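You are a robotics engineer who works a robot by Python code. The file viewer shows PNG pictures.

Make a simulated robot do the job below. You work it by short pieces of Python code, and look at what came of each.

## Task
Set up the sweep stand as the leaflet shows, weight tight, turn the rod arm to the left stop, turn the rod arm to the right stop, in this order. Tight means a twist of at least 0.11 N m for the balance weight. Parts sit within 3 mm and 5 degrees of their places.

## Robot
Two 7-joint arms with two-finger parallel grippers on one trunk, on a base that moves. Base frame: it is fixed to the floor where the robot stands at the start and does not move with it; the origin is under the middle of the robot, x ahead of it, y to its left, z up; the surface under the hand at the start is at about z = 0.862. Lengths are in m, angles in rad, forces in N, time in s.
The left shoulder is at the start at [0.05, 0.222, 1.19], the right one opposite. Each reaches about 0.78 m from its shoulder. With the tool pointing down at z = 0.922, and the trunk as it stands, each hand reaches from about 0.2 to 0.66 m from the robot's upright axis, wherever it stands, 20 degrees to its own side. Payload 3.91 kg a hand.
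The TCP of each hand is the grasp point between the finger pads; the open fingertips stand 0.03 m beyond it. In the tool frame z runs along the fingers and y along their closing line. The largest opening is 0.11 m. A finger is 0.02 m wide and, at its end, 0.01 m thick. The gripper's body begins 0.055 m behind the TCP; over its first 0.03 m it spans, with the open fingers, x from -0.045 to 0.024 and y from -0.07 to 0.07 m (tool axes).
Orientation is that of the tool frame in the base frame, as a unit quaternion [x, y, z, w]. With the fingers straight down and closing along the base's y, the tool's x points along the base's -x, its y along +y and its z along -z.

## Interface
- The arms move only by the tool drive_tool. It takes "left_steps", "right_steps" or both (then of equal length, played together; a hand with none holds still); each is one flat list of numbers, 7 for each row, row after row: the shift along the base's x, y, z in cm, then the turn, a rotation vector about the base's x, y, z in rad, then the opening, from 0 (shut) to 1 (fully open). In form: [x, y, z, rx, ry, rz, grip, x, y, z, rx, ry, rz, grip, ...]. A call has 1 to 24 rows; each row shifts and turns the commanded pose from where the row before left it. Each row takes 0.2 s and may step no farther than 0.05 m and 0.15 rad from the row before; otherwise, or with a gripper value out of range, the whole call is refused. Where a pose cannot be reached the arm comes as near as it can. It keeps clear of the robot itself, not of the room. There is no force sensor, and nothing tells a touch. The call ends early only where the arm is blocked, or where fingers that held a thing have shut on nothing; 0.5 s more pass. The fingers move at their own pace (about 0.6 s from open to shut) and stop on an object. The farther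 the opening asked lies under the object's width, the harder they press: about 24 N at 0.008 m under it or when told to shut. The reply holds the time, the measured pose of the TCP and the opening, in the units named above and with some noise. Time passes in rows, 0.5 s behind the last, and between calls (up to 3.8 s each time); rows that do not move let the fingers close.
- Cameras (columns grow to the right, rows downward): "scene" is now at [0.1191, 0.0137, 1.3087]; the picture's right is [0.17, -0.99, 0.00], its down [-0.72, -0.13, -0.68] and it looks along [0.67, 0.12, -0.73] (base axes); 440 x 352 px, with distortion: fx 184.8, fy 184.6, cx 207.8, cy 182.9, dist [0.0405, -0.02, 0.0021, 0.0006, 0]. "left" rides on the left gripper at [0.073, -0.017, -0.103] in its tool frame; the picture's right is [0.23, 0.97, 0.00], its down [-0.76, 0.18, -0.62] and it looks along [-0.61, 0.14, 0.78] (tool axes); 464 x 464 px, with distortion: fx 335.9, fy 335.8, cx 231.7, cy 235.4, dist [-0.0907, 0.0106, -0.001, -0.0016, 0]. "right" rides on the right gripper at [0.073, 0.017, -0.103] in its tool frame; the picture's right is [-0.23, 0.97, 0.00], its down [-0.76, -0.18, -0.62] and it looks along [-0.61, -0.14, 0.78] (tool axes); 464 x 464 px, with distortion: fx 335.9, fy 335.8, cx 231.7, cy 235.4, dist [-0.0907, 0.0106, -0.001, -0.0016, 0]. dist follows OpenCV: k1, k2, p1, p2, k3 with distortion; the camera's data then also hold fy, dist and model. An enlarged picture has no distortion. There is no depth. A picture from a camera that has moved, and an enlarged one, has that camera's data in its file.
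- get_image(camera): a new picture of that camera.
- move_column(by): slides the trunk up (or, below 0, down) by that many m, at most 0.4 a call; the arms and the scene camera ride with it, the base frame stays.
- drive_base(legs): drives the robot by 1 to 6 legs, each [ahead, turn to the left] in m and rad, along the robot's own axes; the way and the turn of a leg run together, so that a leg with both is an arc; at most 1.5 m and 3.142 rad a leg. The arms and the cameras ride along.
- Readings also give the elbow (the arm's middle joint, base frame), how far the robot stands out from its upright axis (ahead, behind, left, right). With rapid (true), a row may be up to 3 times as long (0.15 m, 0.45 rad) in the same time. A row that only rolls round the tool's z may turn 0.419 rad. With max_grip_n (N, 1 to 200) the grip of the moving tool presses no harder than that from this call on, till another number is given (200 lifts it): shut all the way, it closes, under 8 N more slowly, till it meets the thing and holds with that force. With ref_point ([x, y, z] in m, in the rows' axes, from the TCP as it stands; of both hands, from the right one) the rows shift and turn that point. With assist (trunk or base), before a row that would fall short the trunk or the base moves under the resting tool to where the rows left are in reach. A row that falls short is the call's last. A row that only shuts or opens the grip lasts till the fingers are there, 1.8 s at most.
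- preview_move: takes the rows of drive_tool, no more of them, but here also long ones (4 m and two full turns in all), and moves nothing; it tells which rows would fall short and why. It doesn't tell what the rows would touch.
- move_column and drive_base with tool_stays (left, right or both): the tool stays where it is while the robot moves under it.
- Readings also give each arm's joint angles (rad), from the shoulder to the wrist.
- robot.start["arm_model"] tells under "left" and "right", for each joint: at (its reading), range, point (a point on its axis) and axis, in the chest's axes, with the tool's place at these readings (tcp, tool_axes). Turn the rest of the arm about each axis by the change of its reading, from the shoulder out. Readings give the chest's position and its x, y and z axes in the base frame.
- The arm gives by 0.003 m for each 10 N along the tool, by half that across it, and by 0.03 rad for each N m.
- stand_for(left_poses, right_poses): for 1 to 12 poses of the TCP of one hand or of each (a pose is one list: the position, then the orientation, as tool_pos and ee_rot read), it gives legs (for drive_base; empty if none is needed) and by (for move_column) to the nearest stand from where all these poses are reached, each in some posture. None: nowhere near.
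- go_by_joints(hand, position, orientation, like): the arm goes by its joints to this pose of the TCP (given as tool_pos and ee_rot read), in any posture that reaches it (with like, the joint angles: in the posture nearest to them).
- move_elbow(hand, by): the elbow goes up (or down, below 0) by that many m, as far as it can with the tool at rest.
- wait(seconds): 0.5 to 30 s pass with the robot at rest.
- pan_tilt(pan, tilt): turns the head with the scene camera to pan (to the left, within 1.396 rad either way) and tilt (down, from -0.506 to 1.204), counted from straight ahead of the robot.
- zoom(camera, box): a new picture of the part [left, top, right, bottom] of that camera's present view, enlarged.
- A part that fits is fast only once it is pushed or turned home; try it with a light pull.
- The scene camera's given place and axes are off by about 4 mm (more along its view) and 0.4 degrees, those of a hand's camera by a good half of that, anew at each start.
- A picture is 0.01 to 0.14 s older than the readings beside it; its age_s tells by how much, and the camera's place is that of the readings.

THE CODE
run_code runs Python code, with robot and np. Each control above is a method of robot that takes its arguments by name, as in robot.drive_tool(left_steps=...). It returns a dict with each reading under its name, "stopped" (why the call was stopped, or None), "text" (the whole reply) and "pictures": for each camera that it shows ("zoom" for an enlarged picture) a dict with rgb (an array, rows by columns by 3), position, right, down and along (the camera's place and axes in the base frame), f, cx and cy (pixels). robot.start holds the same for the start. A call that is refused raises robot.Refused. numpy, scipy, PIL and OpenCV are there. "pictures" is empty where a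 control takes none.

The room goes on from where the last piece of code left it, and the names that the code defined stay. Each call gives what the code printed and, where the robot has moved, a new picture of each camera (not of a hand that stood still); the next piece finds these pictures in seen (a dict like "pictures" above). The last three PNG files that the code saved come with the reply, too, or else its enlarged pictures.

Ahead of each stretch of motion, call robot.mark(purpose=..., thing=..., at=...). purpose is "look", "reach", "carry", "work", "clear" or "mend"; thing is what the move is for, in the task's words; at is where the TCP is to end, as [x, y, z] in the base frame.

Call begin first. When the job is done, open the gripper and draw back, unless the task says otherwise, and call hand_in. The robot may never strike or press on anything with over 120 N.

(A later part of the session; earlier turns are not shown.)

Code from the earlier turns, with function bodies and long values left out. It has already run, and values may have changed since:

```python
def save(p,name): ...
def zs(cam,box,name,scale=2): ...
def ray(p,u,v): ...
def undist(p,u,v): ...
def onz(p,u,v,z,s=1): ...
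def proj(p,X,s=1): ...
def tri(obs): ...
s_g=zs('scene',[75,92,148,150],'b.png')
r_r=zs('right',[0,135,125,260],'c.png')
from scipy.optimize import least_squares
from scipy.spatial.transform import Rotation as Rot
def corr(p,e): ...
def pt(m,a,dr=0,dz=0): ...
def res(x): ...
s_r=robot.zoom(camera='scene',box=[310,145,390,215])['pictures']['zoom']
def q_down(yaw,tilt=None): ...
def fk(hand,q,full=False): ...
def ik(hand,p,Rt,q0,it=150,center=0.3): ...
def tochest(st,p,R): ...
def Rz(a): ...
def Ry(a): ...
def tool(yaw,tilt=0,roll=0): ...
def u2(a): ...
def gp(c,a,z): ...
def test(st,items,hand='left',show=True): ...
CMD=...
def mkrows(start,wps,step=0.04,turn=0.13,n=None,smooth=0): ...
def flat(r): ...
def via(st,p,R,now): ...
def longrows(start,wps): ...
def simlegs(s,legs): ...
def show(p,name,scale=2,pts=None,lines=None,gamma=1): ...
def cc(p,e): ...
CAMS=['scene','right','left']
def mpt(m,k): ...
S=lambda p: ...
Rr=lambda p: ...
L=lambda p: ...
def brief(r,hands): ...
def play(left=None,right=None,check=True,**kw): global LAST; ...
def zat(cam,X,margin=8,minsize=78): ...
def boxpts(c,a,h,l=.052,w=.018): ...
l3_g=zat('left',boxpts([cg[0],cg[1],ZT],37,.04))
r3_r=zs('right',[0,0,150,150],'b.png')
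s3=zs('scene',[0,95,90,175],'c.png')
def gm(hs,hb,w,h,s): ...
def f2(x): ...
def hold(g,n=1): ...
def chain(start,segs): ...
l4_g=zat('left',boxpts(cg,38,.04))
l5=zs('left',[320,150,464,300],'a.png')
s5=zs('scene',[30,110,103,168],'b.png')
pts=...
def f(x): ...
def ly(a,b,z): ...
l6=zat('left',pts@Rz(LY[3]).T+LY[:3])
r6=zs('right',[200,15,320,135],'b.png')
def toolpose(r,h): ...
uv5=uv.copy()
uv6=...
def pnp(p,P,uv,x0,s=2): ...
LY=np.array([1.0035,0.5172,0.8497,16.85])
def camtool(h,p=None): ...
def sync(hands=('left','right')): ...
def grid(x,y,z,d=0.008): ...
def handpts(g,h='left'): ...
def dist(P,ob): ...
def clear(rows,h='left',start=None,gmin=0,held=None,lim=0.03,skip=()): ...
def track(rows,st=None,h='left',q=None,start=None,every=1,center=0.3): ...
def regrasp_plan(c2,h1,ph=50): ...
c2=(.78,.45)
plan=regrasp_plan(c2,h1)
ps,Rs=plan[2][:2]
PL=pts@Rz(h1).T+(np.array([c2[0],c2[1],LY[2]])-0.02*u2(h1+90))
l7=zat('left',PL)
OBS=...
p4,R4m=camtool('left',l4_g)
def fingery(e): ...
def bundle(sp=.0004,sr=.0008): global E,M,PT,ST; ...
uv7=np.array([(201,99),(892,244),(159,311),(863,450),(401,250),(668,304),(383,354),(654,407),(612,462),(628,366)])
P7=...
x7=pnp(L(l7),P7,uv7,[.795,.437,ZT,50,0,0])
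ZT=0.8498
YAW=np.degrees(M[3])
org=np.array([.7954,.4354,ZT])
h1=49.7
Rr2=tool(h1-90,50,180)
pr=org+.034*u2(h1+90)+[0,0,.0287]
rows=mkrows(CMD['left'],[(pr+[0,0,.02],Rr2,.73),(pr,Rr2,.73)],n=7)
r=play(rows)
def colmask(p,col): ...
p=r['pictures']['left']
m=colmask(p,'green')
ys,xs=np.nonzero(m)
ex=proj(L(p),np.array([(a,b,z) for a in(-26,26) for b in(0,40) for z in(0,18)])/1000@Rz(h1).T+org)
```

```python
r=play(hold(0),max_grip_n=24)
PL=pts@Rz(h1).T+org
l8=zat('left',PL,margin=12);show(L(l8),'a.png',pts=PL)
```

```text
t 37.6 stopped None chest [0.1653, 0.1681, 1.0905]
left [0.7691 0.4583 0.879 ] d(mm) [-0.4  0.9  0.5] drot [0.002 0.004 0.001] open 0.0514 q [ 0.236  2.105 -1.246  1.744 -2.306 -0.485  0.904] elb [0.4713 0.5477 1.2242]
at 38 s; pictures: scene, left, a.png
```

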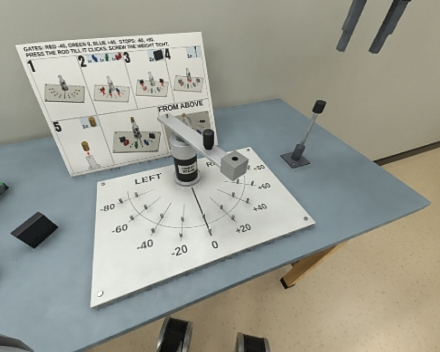

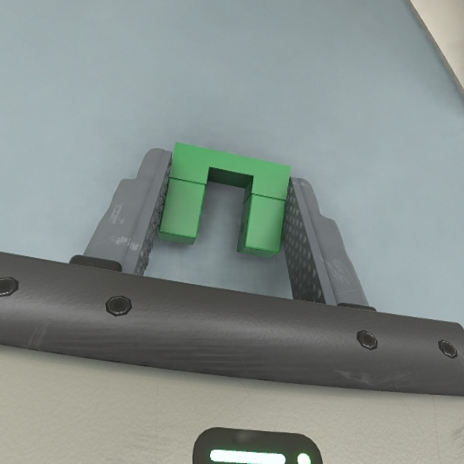

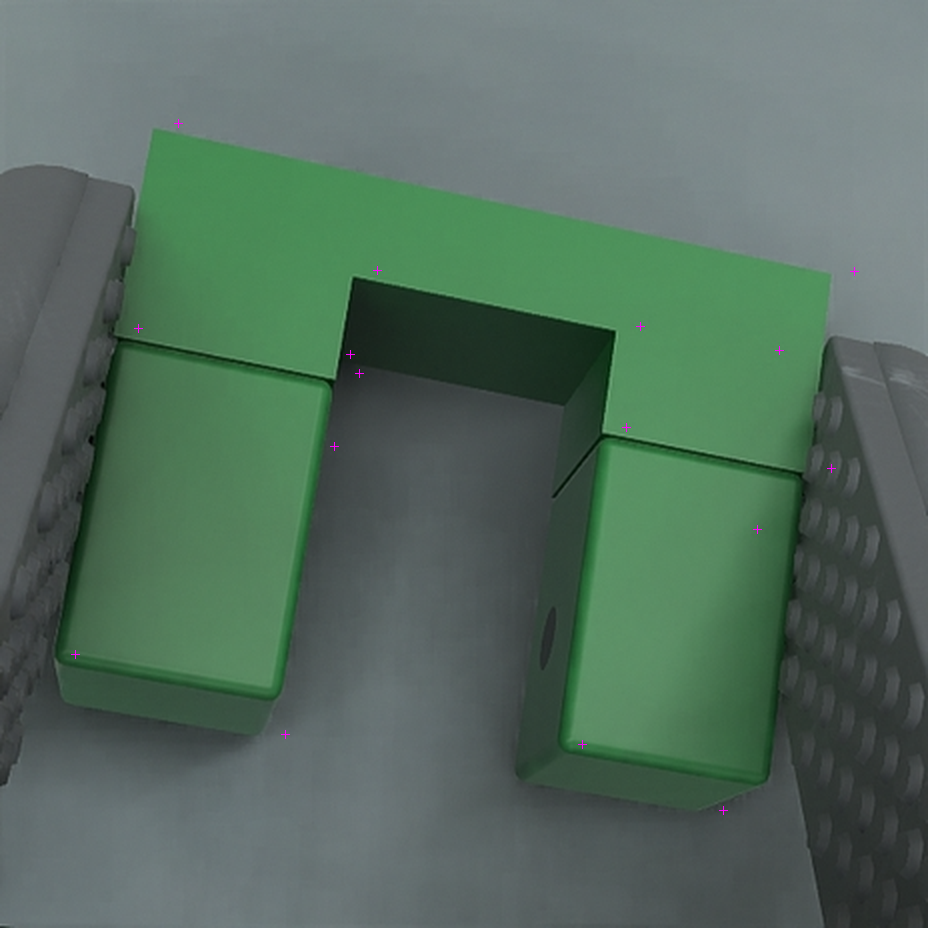

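```python
uv8=np.array([(153,128),(832,274),(116,335),(804,472),(353,277),(616,331),(335,380),(603,433),(552,497),(565,405)])
x8,e8=pnp(L(l8),P7,uv8,x7[0]);print(x8,e8)
# upright gate frame: x long, y thickness, z up, origin middle of underside
Rl=Rot.from_euler('ZYX',[x8[3],0,0],degrees=True).as_matrix();og=x8[:3]+Rl@[0,0,.009]
Rgate=np.array([Rl[:,0],-Rl[:,2],Rl[:,1]]).T@Rz(180)
pt_,Rt_=camtool('left',l8);GRIP=(Rt_.T@(og-pt_),Rt_.T@Rgate);print(GRIP)
def place_pose(a,dz=0,grip=None,flip=0):
    grip=grip or GRIP;R=Rz(YAW+a+flip)@grip[1].T;return pt(M,a,0,dz)-R@grip[0],R
pp,Rp=place_pose(0);print(pp,Rp)
robot.mark(purpose='carry',thing='green gate',at=list(pp))
r=robot.move_column(by=0.10,tool_stays='right');LAST=r;sync();brief(r,['left','right'])
NOW=(.165,.168,-.63,r['chest position'][2])
W=(0.055,0.055,-0.34,NOW[3])
items=[('green put',pp,Rp),('blue pick',gp([.473,.672],17,.883),tool(17,45,180)),('blue put',gp(pt(M,40),33.8,.895),tool(33.8,45,180)),
    ('red pick',[.551,.635,.895],tool(50.5,0,180)),('red put',pt(M,-40,0,.04),tool(43.8,0,180)),
    ('stop2 pick',[.732,.58,.89],tool(5,45,180)),('stop2 put',pt(M,-60,0.018,.04),tool(-66,45,180)),
    ('stop1 pick',[.587,.327,.90],tool(-51,0,180)),('stop1 put',pt(M,80,0,.045),tool(73.8,0,180)),('stud',[.661,.016,1.06],tool(0))]
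for W in[(0.055,0.055,-0.34,1.19),(0.075,0.06,-0.33,1.19)]: test(W,items)
```

```text
[ 0.7961  0.4369  0.8492 49.8457 -0.0214 -0.4038] 1.1821477009351546
(array([0.0055, 0.0002, 0.0401]), array([[ 0.0017,  0.7636, -0.6457],
       [ 1.    ,  0.0004,  0.003 ],
       [ 0.0026, -0.6457, -0.7636]]))
[0.4582 0.0401 0.896 ] [[ 0.0834  0.9943 -0.0665]
 [ 0.759  -0.1066 -0.6423]
 [-0.6457  0.003  -0.7636]]
t 39.7 stopped None chest [0.1656, 0.1683, 1.1908]
left [0.7699 0.4578 0.9786] d(mm) [ 0.8  0.2 -0.4] drot [-0.001  0.001 -0.   ] open 0.0514 q [ 0.258  2.1   -1.253  1.744 -2.334 -0.473  0.922] elb [0.468  0.5488 1.3211]
right [ 0.5243 -0.3222  1.15  ] d(mm) [-0.2  0.5 -0.1] drot [-0.     0.001  0.   ] open 0.0458 q [ 1.855  0.34  -1.595  0.834 -1.417  1.805 -2.627] elb [ 0.2495 -0.2689  1.2707]
green put      [ 1.19  1.05 -1.65  2.04 -1.63  0.64  2.67] err 0.000 marg 0.33 wrist [ 0.36  0.24 -0.15] elb [ 0.2   0.47 -0.06] ext 0.341
blue pick      [ 1.19  2.1  -2.1   1.59 -1.78 -0.07  0.44] err 0.000 marg 0.46 wrist [ 0.06  0.63 -0.17] elb [-0.08  0.49  0.04] ext 0.439
blue put       [ 1.49 -0.21 -2.04  1.37 -1.99  1.77  2.58] err 0.000 marg 0.19 wrist [ 0.35 -0.11 -0.16] elb [ 0.34  0.14 -0.03] ext 0.480
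red pick       [ 1.25  1.53 -1.7   0.86 -1.28  1.23  0.51] err 0.000 marg 0.78 wrist [ 0.27  0.71 -0.1 ] elb [ 0.08  0.52 -0.01] ext 0.549
red put        [ 1.42  0.88 -1.72  1.93 -1.76  1.36  2.18] err 0.000 marg 0.58 wrist [ 0.4  0.2 -0.1] elb [ 0.25  0.44 -0.03] ext 0.366
stop2 pick     [ 0.93  1.31 -1.38  0.8  -1.1   0.39 -0.35] err 0.000 marg 0.76 wrist [ 0.34  0.66 -0.17] elb [ 0.13  0.5  -0.05] ext 0.555
stop2 put      [ 1.05  1.38 -1.55  2.03 -1.7   0.4  -0.25] err 0.000 marg 0.49 wrist [ 0.33  0.35 -0.15] elb [ 0.12  0.51 -0.04] ext 0.344
stop1 pick     [ 1.36  1.31 -1.65  1.63 -1.64  1.3  -0.22] err 0.000 marg 0.71 wrist [ 0.41  0.43 -0.1 ] elb [ 0.14  0.51 -0.02] ext 0.430
stop1 put      [ 1.44 -0.06 -1.7   0.78 -1.58  1.39  2.48] err 0.000 marg 0.34 wrist [ 0.55 -0.02 -0.09] elb [ 0.34  0.18 -0.04] ext 0.557
stud           [ 1.79  0.34 -1.8   0.94 -1.31  1.56 -2.23] err 0.000 marg 0.44 wrist [0.58 0.17 0.06] elb [0.33 0.3  0.06] ext 0.541
green put      [ 0.86  1.01 -1.29  2.1  -1.79  0.8   2.73] err 0.000 marg 0.27 wrist [ 0.34  0.22 -0.15] elb [ 0.19  0.46 -0.11] ext 0.327
blue pick      [ 1.28  2.17 -2.14  1.64 -1.87 -0.03  0.44] err 0.000 marg 0.40 wrist [ 0.05  0.61 -0.17] elb [-0.1   0.48  0.03] ext 0.428
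blue put       [ 1.47 -0.25 -2.03  1.37 -1.99  1.8   2.61] err 0.000 marg 0.15 wrist [ 0.33 -0.13 -0.16] elb [ 0.33  0.13 -0.04] ext 0.479
red pick       [ 1.26  1.6  -1.71  1.01 -1.31  1.2   0.57] err 0.000 marg 0.81 wrist [ 0.26  0.7  -0.1 ] elb [ 0.06  0.52 -0.01] ext 0.532
red put        [ 1.41  0.86 -1.72  1.99 -1.78  1.37  2.25] err 0.000 marg 0.52 wrist [ 0.39  0.19 -0.1 ] elb [ 0.26  0.44 -0.04] ext 0.353
stop2 pick     [ 0.83  1.39 -1.29  0.96 -1.27  0.35 -0.18] err 0.000 marg 0.93 wrist [ 0.33  0.65 -0.17] elb [ 0.11  0.51 -0.05] ext 0.538
stop2 put      [ 1.04  1.39 -1.56  2.09 -1.85  0.4  -0.1 ] err 0.000 marg 0.42 wrist [ 0.31  0.34 -0.15] elb [ 0.11  0.51 -0.04] ext 0.328
stop1 pick     [ 1.36  1.34 -1.65  1.72 -1.66  1.3  -0.16] err 0.000 marg 0.71 wrist [ 0.4   0.42 -0.1 ] elb [ 0.14  0.51 -0.02] ext 0.412
stop1 put      [ 1.44 -0.06 -1.7   0.86 -1.6   1.39  2.55] err 0.000 marg 0.34 wrist [ 0.53 -0.03 -0.09] elb [ 0.34  0.18 -0.04] ext 0.549
stud           [ 1.8   0.36 -1.81  1.05 -1.31  1.55 -2.15] err 0.000 marg 0.46 wrist [0.57 0.15 0.06] elb [0.33 0.31 0.06] ext 0.527
at 40 s; pictures: scene, left
```

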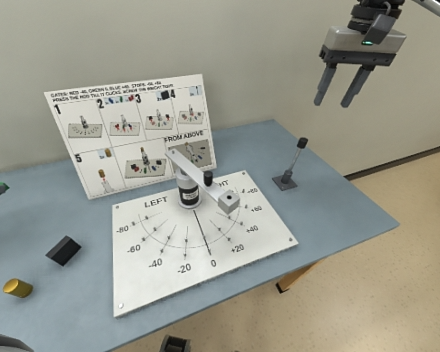

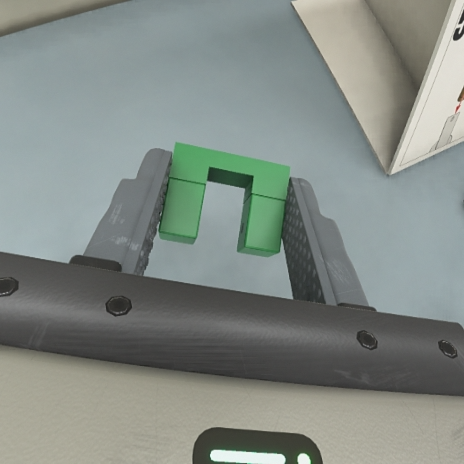

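```python
W=(0.068,0.055,-0.33,NOW[3])
V=lambda p,R:via(W,p,R,NOW)+(0.0,)
pb=gp(pt(M,40),33.8,.895)
wl=[V([.53,.32,.99],tool(-55,25,270)),V(pp+[0,.07,.05],Rp),V(pp+[0,0,.02],Rp),V(pp,Rp),V(pp+[0,.05,.06],Rp),V([.5,.35,.98],tool(-30,25,270)),
 V(gp([.473,.672],17,.93),tool(17,45,180)),V(gp([.473,.672],17,.883),tool(17,45,180)),V(gp([.473,.672],17,.94),tool(17,45,180)),V([.47,.35,.96],tool(-10,25,200)),V([.42,.1,.955],tool(0,25,200)),V([.41,-.06,.93],tool(20,40,190)),V(pb+[0,0,.02],tool(33.8,45,180)),V(pb,tool(33.8,45,180))]
rows=longrows(CMD['left'],wl)
print(robot.preview_move(left_steps=flat(rows))['text'])
track(rows)
```

```text
left hand would fall short: row 2, 3, 4, 5, 6, 11, 12, 13, 14 (row 2: joint 2, 7 at its end (1 is at the shoulder); short by 0.192 m and 0.89 rad; another posture of the arm reaches the last pose; with assist the robot looks for a place from which the rows are in reach)
1 [-0.38  2.57 -0.6   2.09 -2.54 -0.41  2.74] err 0.005 ext 0.328 elb [0.52 0.4  1.41]
2 [-0.78  2.57 -0.09  2.22 -1.84 -0.5   3.  ] err 0.075 ext 0.297 elb [0.59 0.34 1.35]
3 [-1.01  2.57  0.26  2.12 -1.68 -0.23  3.  ] err 0.053 ext 0.321 elb [0.61 0.31 1.31]
4 [-1.1   2.57  0.31  2.08 -1.66 -0.2   3.  ] err 0.035 ext 0.331 elb [0.62 0.31 1.29]
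5 [-0.76  2.57 -0.02  2.23 -1.82 -0.45  3.  ] err 0.085 ext 0.294 elb [0.58 0.34 1.36]
6 [-0.21  2.5  -0.73  2.27 -2.21 -0.11  2.67] err 0.000 ext 0.284 elb [0.5  0.43 1.41]
7 [ 1.03  2.2  -1.92  1.69 -2.57 -0.06  1.26] err 0.000 ext 0.418 elb [0.37 0.6  1.27]
8 [ 1.29  2.15 -2.14  1.61 -2.5  -0.02  1.08] err 0.000 ext 0.435 elb [0.37 0.61 1.22]
9 [ 0.96  2.21 -1.88  1.71 -2.38 -0.08  1.11] err 0.000 ext 0.415 elb [0.37 0.6  1.28]
10 [ 0.78  2.02 -1.26  2.43 -2.07  0.75  1.25] err 0.000 ext 0.241 elb [0.44 0.59 1.27]
11 [ 1.08  0.77 -1.4   2.5  -2.35  1.9   2.24] err 0.000 ext 0.222 elb [0.61 0.36 1.09]
12 [ 1.55 -0.07 -1.94  1.85 -2.04  1.84  2.81] err 0.000 ext 0.385 elb [0.55 0.11 1.18]
13 [ 1.55 -0.23 -2.04  1.42 -1.92  1.79  2.61] err 0.000 ext 0.471 elb [0.52 0.08 1.18]
14 [ 1.51 -0.24 -2.07  1.38 -1.95  1.76  2.62] err 0.000 ext 0.477 elb [0.51 0.08 1.16]
at 40 s; pictures: scene
```

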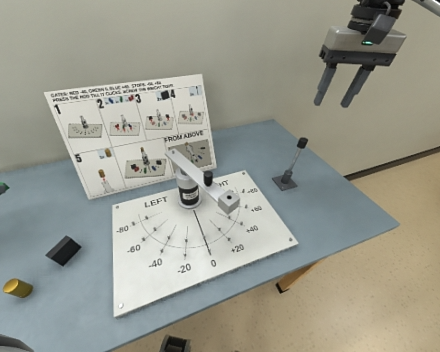

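```python
s0=[.165,.1685,-.63];Ws=np.array([0.066,0.053,-0.33])
f=lambda v:[[-0.02,v[0]],[v[1],0],[-0.03,v[2]]]
v=least_squares(lambda v:simlegs(s0,f(v))-Ws,[1.5,-.1,-1.2]).x;legs=[[round(float(a),4) for a in l] for l in f(v)];print(legs)
robot.mark(purpose='carry',thing='green gate',at=list(pp))
r=robot.drive_base(legs=legs);LAST=r;sync();brief(r,['left','right']);print(r['robot x, y, heading'])
def getnow(r=None):
    r=r or LAST;c=r['chest position'];a=r['chest axes'][0];return (c[0],c[1],float(np.arctan2(a[1],a[0])),c[2])
NOW=getnow();print(NOW)
```

```text
[[-0.02, 1.6976], [-0.1161, 0.0], [-0.03, -1.3976]]
t 48.6 stopped None chest [0.0647, 0.054, 1.1899]
left [0.5547 0.509  0.9788] d(mm) [ 0.5 -0.2 -0.2] drot [0.    0.    0.001] open 0.0514 q [ 0.255  2.101 -1.251  1.744 -2.328 -0.476  0.918] elb [0.2445 0.5083 1.3178]
right [ 0.5556 -0.3076  1.1505] d(mm) [ 0.2 -0.6 -0.6] drot [0.001 0.    0.001] open 0.0458 q [ 1.857  0.339 -1.593  0.829 -1.417  1.806 -2.628] elb [ 0.2797 -0.3367  1.2689]
[0.0667, 0.0551, -0.325]
(0.0647, 0.054, -0.32560836475490074, 1.1899)
at 49 s; pictures: scene, right, left
```

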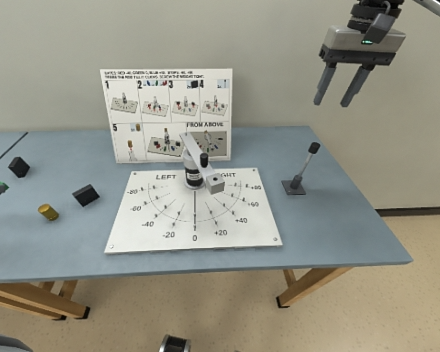

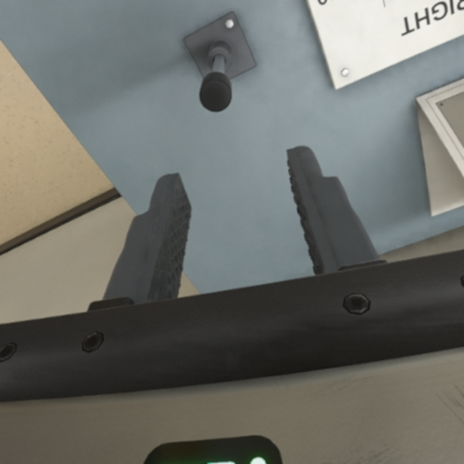

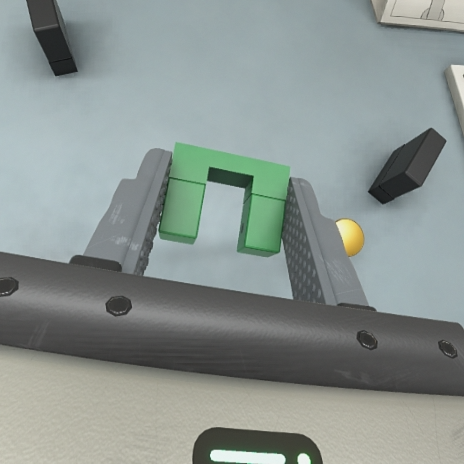

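```python
def wfk(h,q):
    x,R=fk(h,q);Rb=Rz(np.degrees(NOW[2]));return Rb@x+[NOW[0],NOW[1],NOW[3]],Rb@R
def jsim(h,qb,n=14,g=0,gmin=0,held=None):
    qa=np.array(LAST[h+'_joint angles']);ps_=[wfk(h,qa+(qb-qa)*t) for t in np.linspace(0,1,n+1)]
    print(np.array([p for p,_ in ps_]).round(3).tolist())
    st=[ps_[0][0],ps_[0][1],g];clear(longrows(st,[(p,R,g) for p,R in ps_[1:]]),h,start=st,gmin=gmin,held=held,lim=.06)
heldg=grid((-.026,.026),(-.009,.009),(0,.04))@GRIP[1].T+GRIP[0]
for tgt in(pp+[0.01,.10,.07],pp+[0.03,.16,.08]):
    qb,e,m=ik('left',*tochest(NOW,tgt,Rp),[1.35,1.3,-1.75,2.0,-1.65,0.7,2.4]);print(tgt,qb,e,m);jsim('left',qb,gmin=.47,held=heldg)
```

```text
[0.4682 0.1401 0.966 ] [ 1.4001  1.4162 -1.684   2.1727 -1.2492  0.803   2.314 ] 4.253752845499376e-06 0.340598101555889
[[0.554, 0.511, 0.979], [0.56, 0.501, 0.967], [0.565, 0.488, 0.954], [0.569, 0.47, 0.941], [0.572, 0.447, 0.93], [0.574, 0.421, 0.92], [0.574, 0.391, 0.913], [0.572, 0.358, 0.908], [0.567, 0.323, 0.907], [0.559, 0.287, 0.91], [0.548, 0.252, 0.916], [0.533, 0.219, 0.925], [0.514, 0.188, 0.937], [0.493, 0.162, 0.951], [0.468, 0.14, 0.966]]
clear: {('finger', 'weight'): (-8, 6), ('held', 'weight'): (2, 6), ('finger', 'table'): (10, 8), ('held', 'table'): (7, 8), ('body', 'weight'): (14, 7), ('held', 'stop1'): (-9, 8), ('finger', 'stop1'): (-6, 8), ('body', 'table'): (47, 6), ('cam', 'weight'): (23, 10), ('body', 'stop1'): (46, 9), ('held', 'plate'): (7, 10), ('finger', 'plate'): (15, 11), ('cam', 'stop1'): (45, 11)}
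[0.4882 0.2001 0.976 ] [ 1.4151  1.5504 -1.6588  2.0707 -1.0687  0.9355  2.0525] 7.608636492525788e-07 0.44253702375692994
[[0.554, 0.511, 0.979], [0.562, 0.509, 0.971], [0.568, 0.504, 0.962], [0.572, 0.494, 0.952], [0.575, 0.48, 0.941], [0.577, 0.462, 0.931], [0.577, 0.439, 0.923], [0.575, 0.412, 0.917], [0.571, 0.382, 0.915], [0.565, 0.35, 0.916], [0.556, 0.317, 0.92], [0.543, 0.284, 0.929], [0.528, 0.253, 0.942], [0.51, 0.224, 0.958], [0.488, 0.2, 0.976]]
clear: {('held', 'weight'): (0, 7), ('finger', 'table'): (19, 8), ('held', 'table'): (13, 8), ('finger', 'weight'): (-8, 8), ('body', 'weight'): (33, 9), ('held', 'stop1'): (-8, 10), ('finger', 'stop1'): (5, 10), ('cam', 'weight'): (44, 11), ('finger', 'plate'): (43, 12), ('held', 'plate'): (31, 12)}
at 49 s; pictures: none, as the robot has not moved
```

```python
for tgt,Rt in(([.50,.24,1.07],Rp),([.52,.32,1.05],tool(-70,25,300)),([.53,.38,1.04],tool(-50,25,260))):
    qb,e,m=ik('left',*tochest(NOW,tgt,Rt),[1.45,1.5,-1.65,2.0,-1.65,0.7,2.0]);print(tgt,qb,e,m);jsim('left',qb,gmin=.47,held=heldg)
```

```text
[0.5, 0.24, 1.07] [ 1.595   1.6337 -1.5066  2.0033 -0.9396  1.268   2.0902] 9.554327589687262e-06 0.5099984583859798
[[0.554, 0.511, 0.979], [0.568, 0.514, 0.979], [0.579, 0.514, 0.977], [0.587, 0.51, 0.973], [0.592, 0.5, 0.969], [0.596, 0.485, 0.965], [0.597, 0.465, 0.963], [0.597, 0.44, 0.963], [0.594, 0.411, 0.966], [0.587, 0.38, 0.974], [0.578, 0.347, 0.986], [0.564, 0.315, 1.002], [0.546, 0.286, 1.022], [0.525, 0.26, 1.045], [0.5, 0.24, 1.07]]
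clear: {('held', 'weight'): (43, 7), ('finger', 'weight'): (36, 8), ('finger', 'stop1'): (35, 9), ('held', 'stop1'): (29, 9)}
[0.52, 0.32, 1.05] [ 1.5927  1.7547 -1.4767  2.0261 -1.2664  1.3223  1.4532] 3.5743123503792234e-06 0.48715253984468365
[[0.554, 0.511, 0.979], [0.567, 0.516, 0.981], [0.577, 0.518, 0.982], [0.584, 0.517, 0.981], [0.589, 0.512, 0.98], [0.592, 0.504, 0.979], [0.594, 0.491, 0.979], [0.593, 0.474, 0.979], [0.59, 0.455, 0.981], [0.585, 0.432, 0.986], [0.578, 0.408, 0.994], [0.567, 0.384, 1.004], [0.554, 0.36, 1.017], [0.539, 0.339, 1.033], [0.52, 0.32, 1.05]]
clear: {('held', 'weight'): (54, 10), ('finger', 'weight'): (52, 10)}
[0.53, 0.38, 1.04] [ 1.5664  1.8735 -1.4906  1.9864 -1.3506  1.2448  0.9386] 1.2432838646359205e-05 0.526854586480465
[[0.554, 0.511, 0.979], [0.566, 0.519, 0.984], [0.576, 0.525, 0.987], [0.582, 0.528, 0.99], [0.586, 0.529, 0.991], [0.588, 0.526, 0.992], [0.588, 0.52, 0.992], [0.587, 0.51, 0.992], [0.584, 0.497, 0.993], [0.58, 0.48, 0.996], [0.574, 0.462, 1.0], [0.566, 0.441, 1.007], [0.556, 0.42, 1.015], [0.544, 0.4, 1.027], [0.53, 0.38, 1.04]]
clear: {}
at 49 s; pictures: none, as the robot has not moved
```

```python
tgt,Rt=np.array([.52,.32,1.05]),tool(-70,25,300)
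robot.mark(purpose='carry',thing='green gate',at=list(pp))
r=robot.go_by_joints(hand='left',position=list(map(float,tgt)),orientation=list(map(float,Rot.from_matrix(Rt).as_quat())),like=[1.59,1.755,-1.477,2.026,-1.266,1.322,1.453])
LAST=r;sync(['left']);brief(r,['left'])
rows=chain(CMD['left'],[([(pp+[0.012,.11,.07],Rp,0),(pp+[0,.025,.04],Rp,0)],dict(step=.03,turn=.1,smooth=1)),([(pp+[0,0,.028],Rp,0)],dict(n=3))])
print(len(rows));clear(rows,gmin=.47,held=heldg)
print(robot.preview_move(left_steps=flat(np.vstack([rows,[[0,0,-3.2,0,0,0,0]]])))['text'])
```

```text
Traceback (most recent call last):
  File "code48", line 4, in <module>
    r=robot.go_by_joints(hand='left',position=list(map(float,tgt)),orientation=list(map(float,Rot.from_matrix(Rt).as_quat())),like=[1.59,1.755,-1.477,2.026,-1.266,1.322,1.453])
Refused: it found no way there; nothing moved
at 49 s; pictures: scene
```

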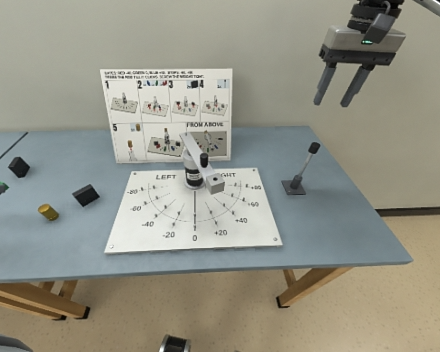

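```python
tgt,Rt=np.array([.53,.38,1.04]),tool(-50,25,260)
try:
    r=robot.go_by_joints(hand='left',position=list(map(float,tgt)),orientation=list(map(float,Rot.from_matrix(Rt).as_quat())),like=[1.5664,1.8735,-1.4906,1.9864,-1.3506,1.2448,0.9386])
    LAST=r;sync(['left']);brief(r,['left'])
except robot.Refused as e:
    print(e)
    for wl in ([([.55,.47,.99],tool(-20,15,200),0)],[([.55,.47,.99],tool(20,25,180),0)]):
        rows=longrows(CMD['left'],wl);print(robot.preview_move(left_steps=flat(rows))['text']);track(rows,center=.05)
        rows=longrows(CMD['left'],wl+[([.54,.32,.97],tool(-55,15,290),0),(pp+[0.012,.11,.06],Rp,0),(pp,Rp,0)]);print(robot.preview_move(left_steps=flat(rows))['text'])
```

```text
it found no way there; nothing moved
every row is in reach
1 [-0.54  2.57 -0.84  1.78 -2.54 -0.55  2.01] err 0.015 ext 0.400 elb [0.37 0.37 1.39]
left hand would fall short: row 2, 3, 4 (row 2: joint 2, 5 at its end (1 is at the shoulder); short by 0.095 m and 0.611 rad; another posture of the arm reaches the last pose; with assist the robot looks for a place from which the rows are in reach)
every row is in reach
1 [-0.46  2.57 -0.79  2.   -1.96 -0.11  1.75] err 0.029 ext 0.351 elb [0.35 0.38 1.4 ]
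left hand would fall short: row 4 (row 4: joint 1 at its end (1 is at the shoulder); short by 0.007 m and 0.0 rad; another posture of the arm reaches the last pose; with assist the robot looks for a place from which the rows are in reach)
at 49 s; pictures: scene
```

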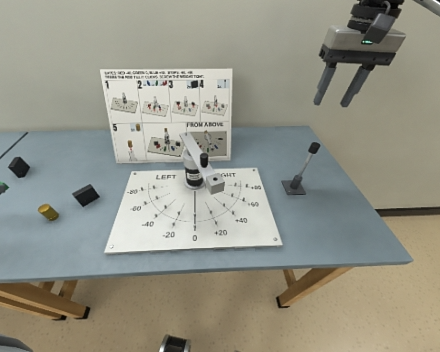

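```python
qa=np.array(LAST['left_joint angles'])
def wrist(q,h='left'): return Rz(np.degrees(NOW[2]))@fk(h,q,True)[2][5]+[NOW[0],NOW[1],NOW[3]]
print(wrist(qa))
wt=np.array([.50,.42,1.17])
qb=least_squares(lambda x:np.r_[100*(wrist(np.r_[x,qa[4:]])-wt),(x-qa[:4])*.1],qa[:4]).x;qb=np.r_[qb,-2.0,0.6,1.3];print(qb)
ps_=[wfk('left',qa+(qb-qa)*t) for t in np.linspace(0,1,11)]
off=CMD['left'][0]-ps_[0][0]
rows=longrows(CMD['left'],[(p+off,R,0) for p,R in ps_[1:]]);print(rows.round(2),ps_[-1])
clear(rows,gmin=.47,held=heldg,lim=.07);track(rows,center=0.02)
print(robot.preview_move(left_steps=flat(rows))['text'])
```

```text
[0.4204 0.5677 1.1018]
[ 0.4825  1.894  -0.7861  1.9541 -2.      0.6     1.3   ]
[[ 1.6  -0.73  0.16 -0.02  0.    0.08  0.  ]
 [ 1.43 -0.77  0.27 -0.02  0.    0.08  0.  ]
 [ 1.24 -0.82  0.36 -0.03  0.01  0.07  0.  ]
 [ 1.06 -0.87  0.45 -0.03  0.01  0.07  0.  ]
 [ 0.87 -0.91  0.52 -0.03  0.01  0.07  0.  ]
 [ 0.67 -0.95  0.59 -0.03  0.02  0.07  0.  ]
 [ 0.48 -0.98  0.65 -0.03  0.02  0.07  0.  ]
 [ 0.29 -1.01  0.71 -0.03  0.02  0.06  0.  ]
 [ 0.1  -1.02  0.76 -0.03  0.03  0.06  0.  ]
 [-0.09 -1.02  0.81 -0.03  0.03  0.06  0.  ]] (array([0.6306, 0.4203, 1.032 ]), array([[ 0.6628,  0.2969,  0.6874],
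       [ 0.4079, -0.913 ,  0.0011],
       [ 0.628 ,  0.2797, -0.7262]]))
clear: {}
1 [ 0.27  2.08 -1.2   1.77 -2.28 -0.37  0.94] err 0.000 ext 0.402 elb [0.24 0.51 1.32]
2 [ 0.29  2.06 -1.15  1.79 -2.23 -0.26  0.97] err 0.000 ext 0.397 elb [0.24 0.51 1.31]
3 [ 0.31  2.04 -1.1   1.81 -2.18 -0.15  0.99] err 0.000 ext 0.393 elb [0.24 0.52 1.31]
4 [ 0.35  2.02 -1.06  1.83 -2.14 -0.04  1.01] err 0.000 ext 0.388 elb [0.24 0.52 1.3 ]
5 [ 0.4   1.99 -1.03  1.85 -2.1   0.08  1.04] err 0.000 ext 0.384 elb [0.24 0.52 1.29]
6 [ 0.45  1.96 -1.    1.87 -2.09  0.2   1.09] err 0.000 ext 0.379 elb [0.24 0.53 1.28]
7 [ 0.48  1.94 -0.96  1.89 -2.08  0.31  1.14] err 0.000 ext 0.374 elb [0.24 0.53 1.28]
8 [ 0.5   1.92 -0.91  1.92 -2.06  0.42  1.2 ] err 0.000 ext 0.370 elb [0.25 0.53 1.27]
9 [ 0.51  1.9  -0.86  1.94 -2.04  0.52  1.25] err 0.000 ext 0.365 elb [0.25 0.53 1.27]
10 [ 0.52  1.88 -0.8   1.96 -2.01  0.62  1.3 ] err 0.000 ext 0.360 elb [0.25 0.53 1.26]
every row is in reach
at 49 s; pictures: scene
```

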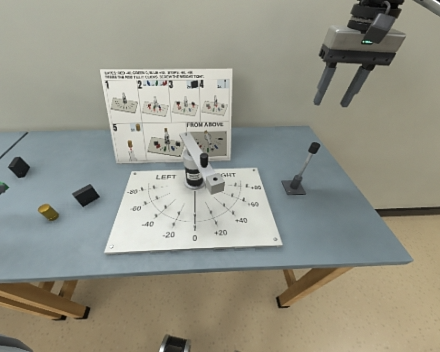

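```python
r=play(rows)
```

```text
t 51.0 stopped None chest [0.0649, 0.0541, 1.1898]
left [0.6309 0.4199 1.031 ] d(mm) [ 0.1  1.4 -0.9] drot [-0.003 -0.001  0.001] open 0.0514 q [ 0.485  1.897 -0.791  1.955 -1.995  0.593  1.299] elb [0.2502 0.5262 1.2727]
at 51 s; pictures: scene, left
```

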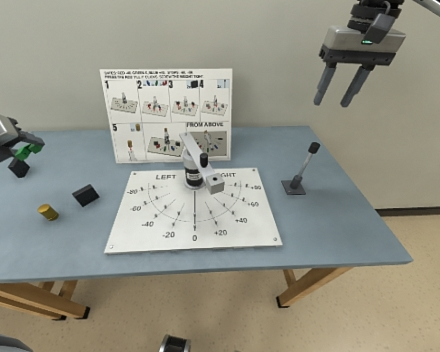

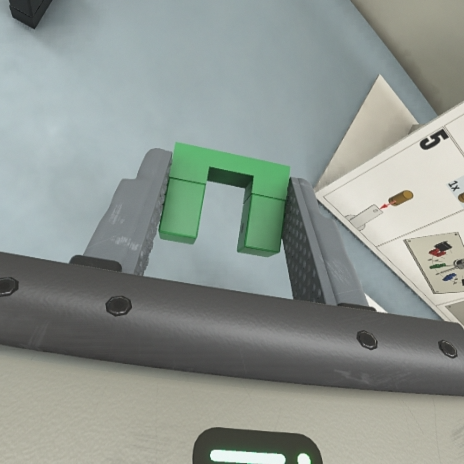

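```python
r=robot.move_elbow(hand='left',by=-0.095);LAST=r;brief(r,['left']);sync(['left']);NOW=getnow()
rows=chain(CMD['left'],[([([.555,.29,1.0],tool(-45,25,275),0),(pp+[0.012,.11,.07],Rp,0),(pp+[0,.025,.04],Rp,0)],dict(step=.03,turn=.11,smooth=1)),([(pp+[0,0,.028],Rp,0)],dict(n=3))])
print(len(rows));clear(rows,gmin=.47,held=heldg);track(rows,center=0.01,every=3)
print(robot.preview_move(left_steps=flat(np.vstack([rows[:-1],rows[-1]+[0,0,-3.2,0,0,0,0]])))['text'])
```

```text
t 53.2 stopped None chest [0.0668, 0.053, 1.1882]
left [0.631  0.4202 1.0312] d(mm) [ 0.2  1.7 -0.7] drot [-0.003  0.002 -0.001] open 0.0514 q [ 1.726  1.784 -1.766  1.955 -2.051  0.895  1.079] elb [0.2363 0.541  1.1798]
22
clear: {('held', 'plate'): (28, 22)}
3 [ 1.74  1.73 -1.75  2.03 -1.87  1.06  1.3 ] err 0.000 ext 0.343 elb [0.25 0.54 1.18]
6 [ 1.74  1.68 -1.77  2.07 -1.68  1.11  1.53] err 0.000 ext 0.333 elb [0.27 0.53 1.18]
9 [ 1.73  1.61 -1.8   2.11 -1.52  1.09  1.78] err 0.000 ext 0.325 elb [0.29 0.53 1.18]
12 [ 1.69  1.54 -1.84  2.13 -1.37  1.01  2.02] err 0.000 ext 0.318 elb [0.31 0.52 1.19]
15 [ 1.63  1.47 -1.89  2.16 -1.23  0.85  2.21] err 0.000 ext 0.311 elb [0.33 0.51 1.18]
18 [ 1.57  1.24 -1.94  2.18 -1.38  0.64  2.51] err 0.000 ext 0.307 elb [0.38 0.47 1.18]
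21 [ 1.54  1.07 -1.97  2.14 -1.53  0.55  2.71] err 0.000 ext 0.317 elb [0.42 0.43 1.18]
every row is in reach
at 53 s; pictures: scene
```

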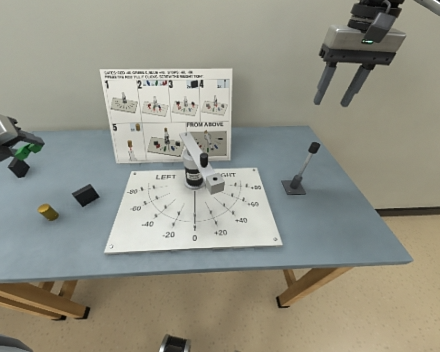

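```python
s9=robot.zoom(camera='scene',box=[138,155,252,246])['pictures']['zoom']
robot.mark(purpose='carry',thing='green gate',at=list(pp))
r=play(rows)
PINS=np.array([pt(M,a,s*M[5],M[6]) for a in range(-80,81,20) for s in(1,-1)]);XS=np.array([pt(M,a) for a in range(-80,81,20)])
def heldpose(h='left',grip=None):
    grip=grip or GRIP;p,R=camtool(h);return p+R@grip[0],R@grip[1]
o_,R_=heldpose();HB=boxpts([0,0,0],0,.04)@R_.T+o_
l9=zat('left',np.vstack([HB,PINS[8:10],XS[4:5]]),margin=12);show(L(l9),'a.png',pts=np.vstack([HB,PINS,XS]))
s10=zat('scene',np.vstack([HB,PINS[8:10]]),minsize=73);show(S(s10),'b.png',pts=np.vstack([HB,PINS,XS]))
l9f=robot.zoom(camera='left',box=[60,0,400,300])['pictures']['zoom'];show(L(l9f),'c.png',pts=np.vstack([HB,PINS,XS]))
```

```text
t 58.1 stopped None chest [0.0665, 0.0533, 1.1902]
left [0.4572 0.0394 0.9244] d(mm) [-1.  -0.7  0.4] drot [0.003 0.    0.001] open 0.0514 q [ 1.557  1.023 -2.005  2.115 -1.553  0.522  2.745] elb [0.423  0.4244 1.18  ]
at 58 s; pictures: scene, left, a.png, b.png, c.png
```

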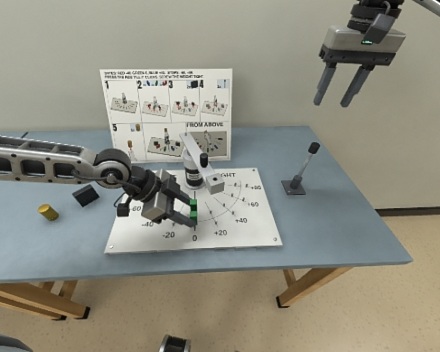

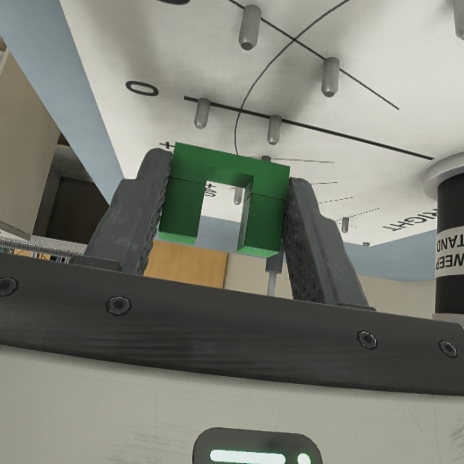

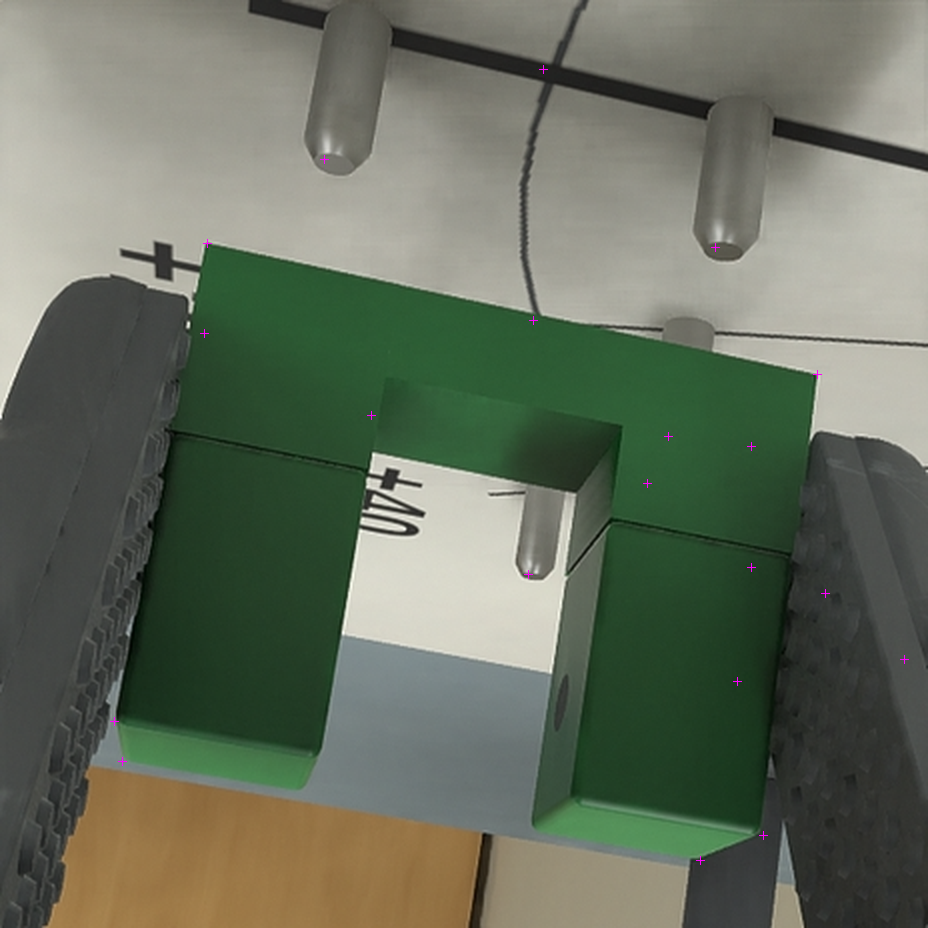

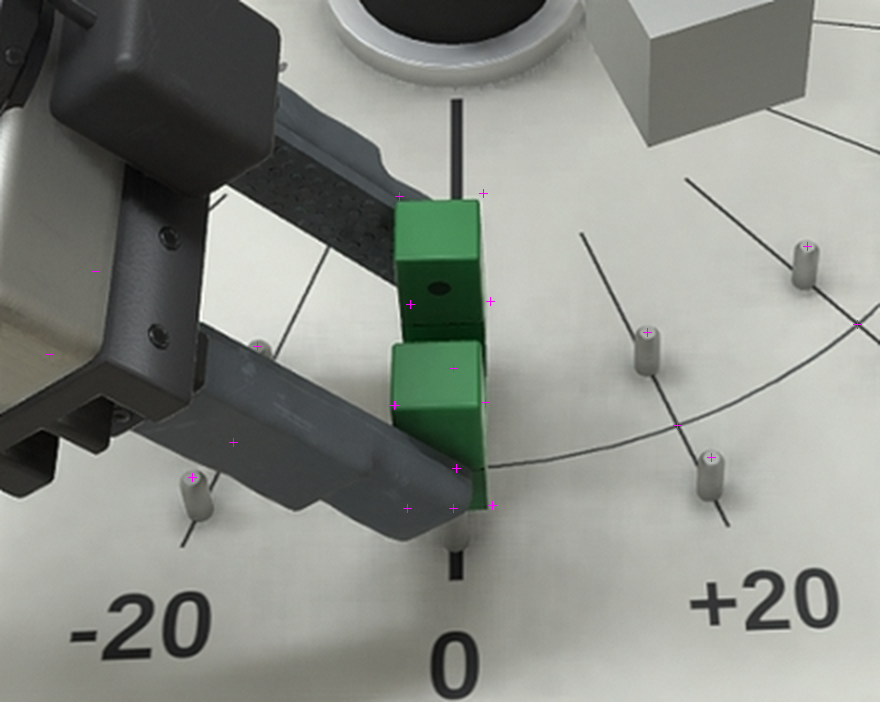

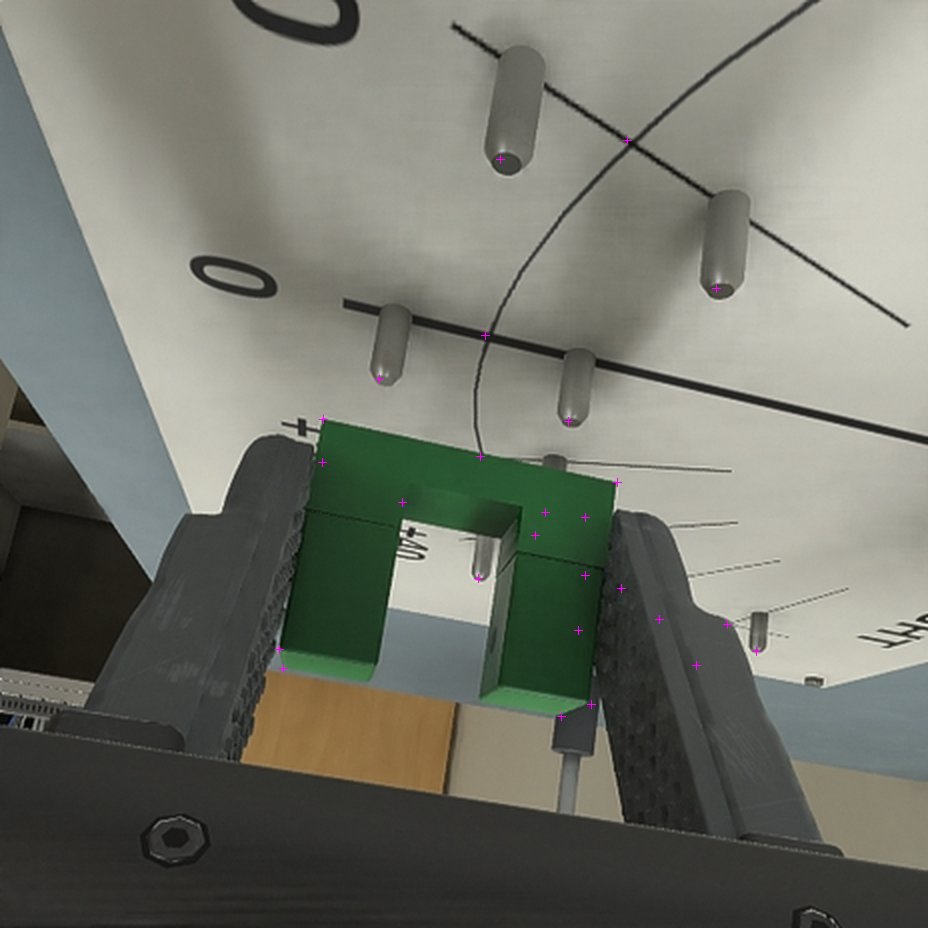

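```python
def regcam(cam,obs,prior=(.003,.01)):
    def f(e): return np.concatenate([(proj(cc(p,E[cam]+e),[PT[k] if isinstance(k,str) else mpt(M,k) for k in d],2)-np.array(list(d.values()))).ravel() for p,d in obs]+[e[:3]/prior[0],e[3:]/prior[1]])
    s=least_squares(f,np.zeros(6),x_scale='jac');print(cam,'reg',s.x,'rms',np.std(s.fun).round(2));return E[cam]+s.x
def fitpart(a,obs,x0=(0,0,28,0,0,0)):
    "offset of the part in the slot's frame (x inward, y toward lower angles, z up), mm and deg (yaw,pitch,roll)"
    def f(x):
        return np.concatenate([(proj(p,(Rot.from_euler('ZYX',x[3:],degrees=True).apply(np.array(P,float))+x[:3])/1000@Rz(YAW+a).T+pt(M,a),2)-np.array(uv)).ravel() for p,P,uv in obs]+[x[3:]/2])
    s=least_squares(f,np.array(x0,float));print('part',s.x.round(2),'rms',np.std(s.fun).round(2),'sd',np.sqrt(np.diag(np.linalg.inv(s.jac.T@s.jac))).round(2));return s.x
eL=regcam('left',[(l9,{('pin',0,1):(335,164),('pin',0,-1):(724,252),('x',0):(552,74),('pin',40,1):(534,576)}),(l9f,{('pin',-20,1):(507,163),('pin',-20,-1):(720,291),('x',-20):(633,143),('out',-20):(452,24),('in',-20):(909,326),('in',20):(732,471),('in',40):(738,522),('in',60):(780,561),('in',80):(848,589),('pin',80,-1):(758,652)})])
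eS=regcam('scene',[(s10,{('pin',20,-1):(647,331),('pin',20,1):(712,457),('pin',40,-1):(807,246),('pin',-20,1):(193,478),('x',20):(678,426),('x',40):(858,325),('out',0):(456,580),('in',20):(581,233),('in',40):(685,179),('out',20):(729,526),('out',-20):(182,547),'c1low':(649,146),'c1':(651,38)})],prior=(.001,.002))
G7=[(-26,9,0),(26,9,0),(-26,9,16),(26,9,16),(-10,9,8),(10,9,8),(-10,9,16),(10,9,16),(10,-9,16),(10,-9,8)]
oL=(cc(l9,eL),G7,[(206,242),(816,375),(166,430),(793,554),(385,378),(622,426),(369,470),(611,519),(566,575),(575,491)])
oS=(cc(s10,eS),[(26,9,39.6),(26,-9,39.6),(10,9,39.6),(10,-9,39.6),(-10,9,39.6),(-10,-9,39.6),(-26,9,39.6),(-26,-9,39.6),(-26,-9,0)],[(395,201),(479,198),(395,261),(480,260),(392,342),(480,340),(390,407),(481,406),(488,509)])
fitpart(0,[oL]);fitpart(0,[oS]);xo=fitpart(0,[oL,oS])
print('by readings',1000*Rz(YAW).T@(o_-pt(M,0)),Rot.from_matrix(Rz(YAW).T@R_).as_euler('ZYX',degrees=True))
```

```text
left reg [-0.0011 -0.0002 -0.0004  0.0002  0.0006  0.0022] rms 0.54
scene reg [-0.0002  0.0004  0.0003  0.0009  0.0001  0.0002] rms 0.51
part [-0.99  0.77 28.06 -0.12 -0.08  0.96] rms 1.16 sd [0.05 0.21 0.09 0.22 0.12 0.23]
part [ 0.01  1.07 26.61 -0.1   0.55  0.31] rms 0.7 sd [0.95 0.23 1.27 0.21 0.32 0.33]
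part [-1.06  1.06 28.27 -0.25  0.14  0.51] rms 1.22 sd [0.03 0.11 0.04 0.13 0.08 0.17]
by readings [ 0.1503 -0.0863 27.8985] [-0.0059  0.0397  0.1192]
at 58 s; pictures: none, as the robot has not moved
```

```python
def shift(a,dx,dy,dz,n,g=0,rot=(0,0,0)):
    d=Rz(YAW+a)@np.array([dx,dy,dz])/10/n;rv=Rz(YAW+a)@np.radians(rot)/n
    return np.array([np.r_[d,rv,g]]*n)
r=play(shift(0,1.0,-1.0,-11.5,3))
o_,R_=heldpose();HB=boxpts([0,0,0],0,.04)@R_.T+o_
print('by readings',1000*Rz(YAW).T@(o_-pt(M,0)),Rot.from_matrix(Rz(YAW).T@R_).as_euler('ZYX',degrees=True))
l10=robot.zoom(camera='left',box=[150,20,410,280])['pictures']['zoom'];show(cc(l10,eL),'a.png',pts=np.vstack([PINS,XS]))
s11=zat('scene',np.vstack([HB,PINS[8:10]]),minsize=73);show(cc(s11,eS),'b.png',pts=np.vstack([boxpts(pt(M,0,0,.0167),YAW,.04),PINS,XS]))
```

```text
t 59.2 stopped None chest [0.0665, 0.0533, 1.1902]
left [0.4591 0.0389 0.9133] d(mm) [-0.  -0.1  0.8] drot [-0.     0.001  0.002] open 0.0514 q [ 1.527  1.009 -2.011  2.093 -1.569  0.499  2.738] elb [0.4258 0.4209 1.173 ]
by readings [ 1.8823 -0.9569 16.9883] [-0.0438  0.0231  0.1653]
at 59 s; pictures: scene, left, a.png, b.png
```

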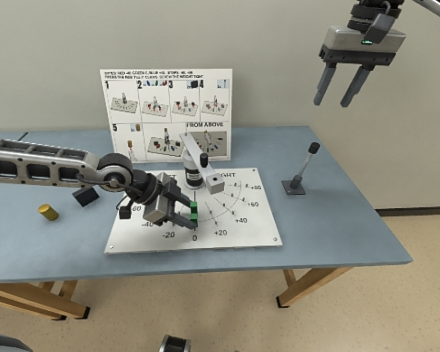

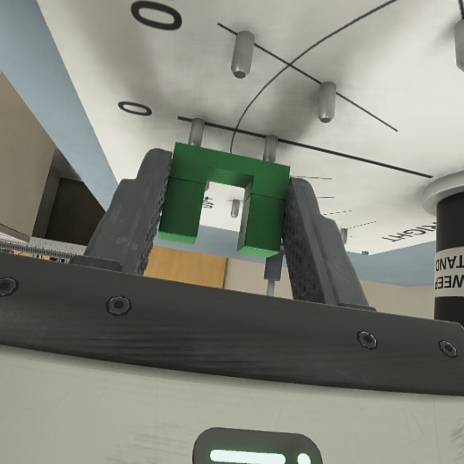

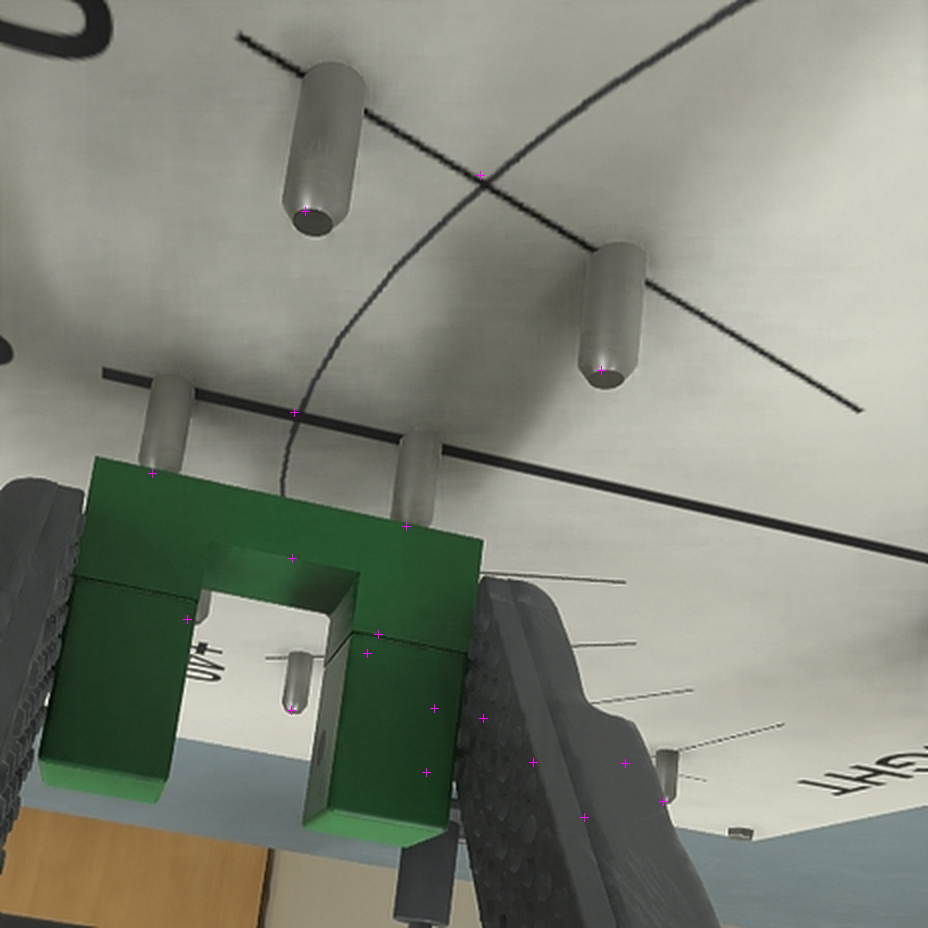

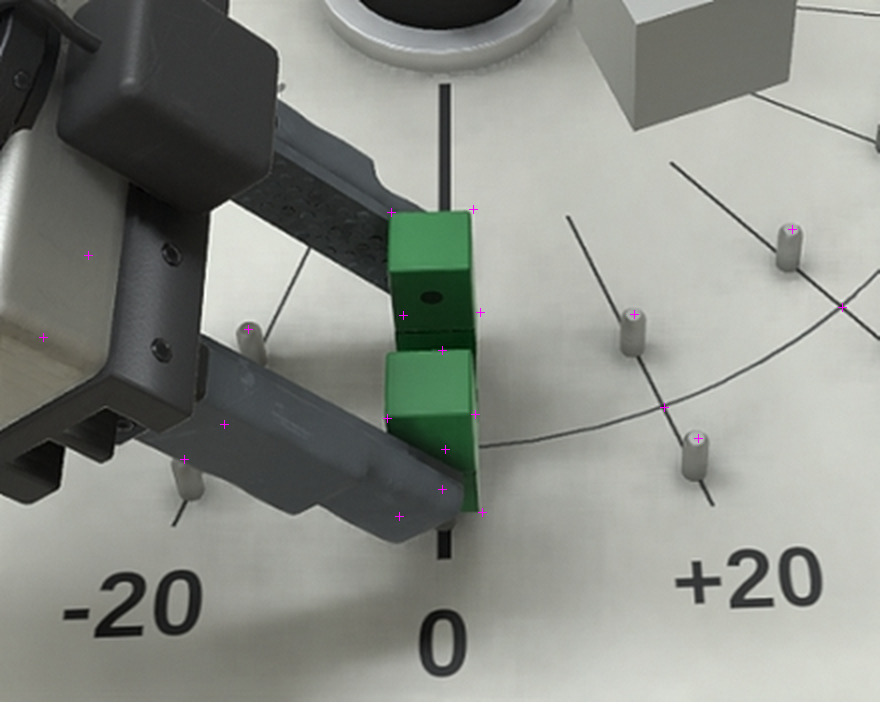

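```python
eL=regcam('left',[(l10,{('pin',-20,1):(312,222),('pin',-20,-1):(605,378),('x',-20):(485,183),('out',-20):(237,35),('in',-20):(862,411),('in',20):(626,582),('in',40):(637,643),('in',60):(694,690),('in',80):(785,724),('pin',40,1):(293,711),('x',0):(298,416),('out',0):(103,372)})])
oL=(cc(l10,eL),G7,[(95,456),(483,540),(72,575),(468,654),(209,542),(360,572),(199,601),(353,631),(325,666),(331,614)])
oS=(cc(s11,eS),oS[1],[(389,212),(471,210),(389,271),(471,270),(386,351),(472,349),(384,417),(472,416),(480,511)])
fitpart(0,[oL]);xo=fitpart(0,[oL,oS])
```

```text
left reg [-0.0016 -0.0012 -0.0011 -0.0032  0.0002  0.001 ] rms 0.56
part [ 0.07  0.13 16.74  0.17 -0.1   0.99] rms 0.66 sd [0.08 0.32 0.14 0.35 0.18 0.36]
part [-0.05  0.67 17.06 -0.16  0.04  0.31] rms 0.82 sd [0.05 0.15 0.05 0.16 0.11 0.23]
at 59 s; pictures: none, as the robot has not moved
```

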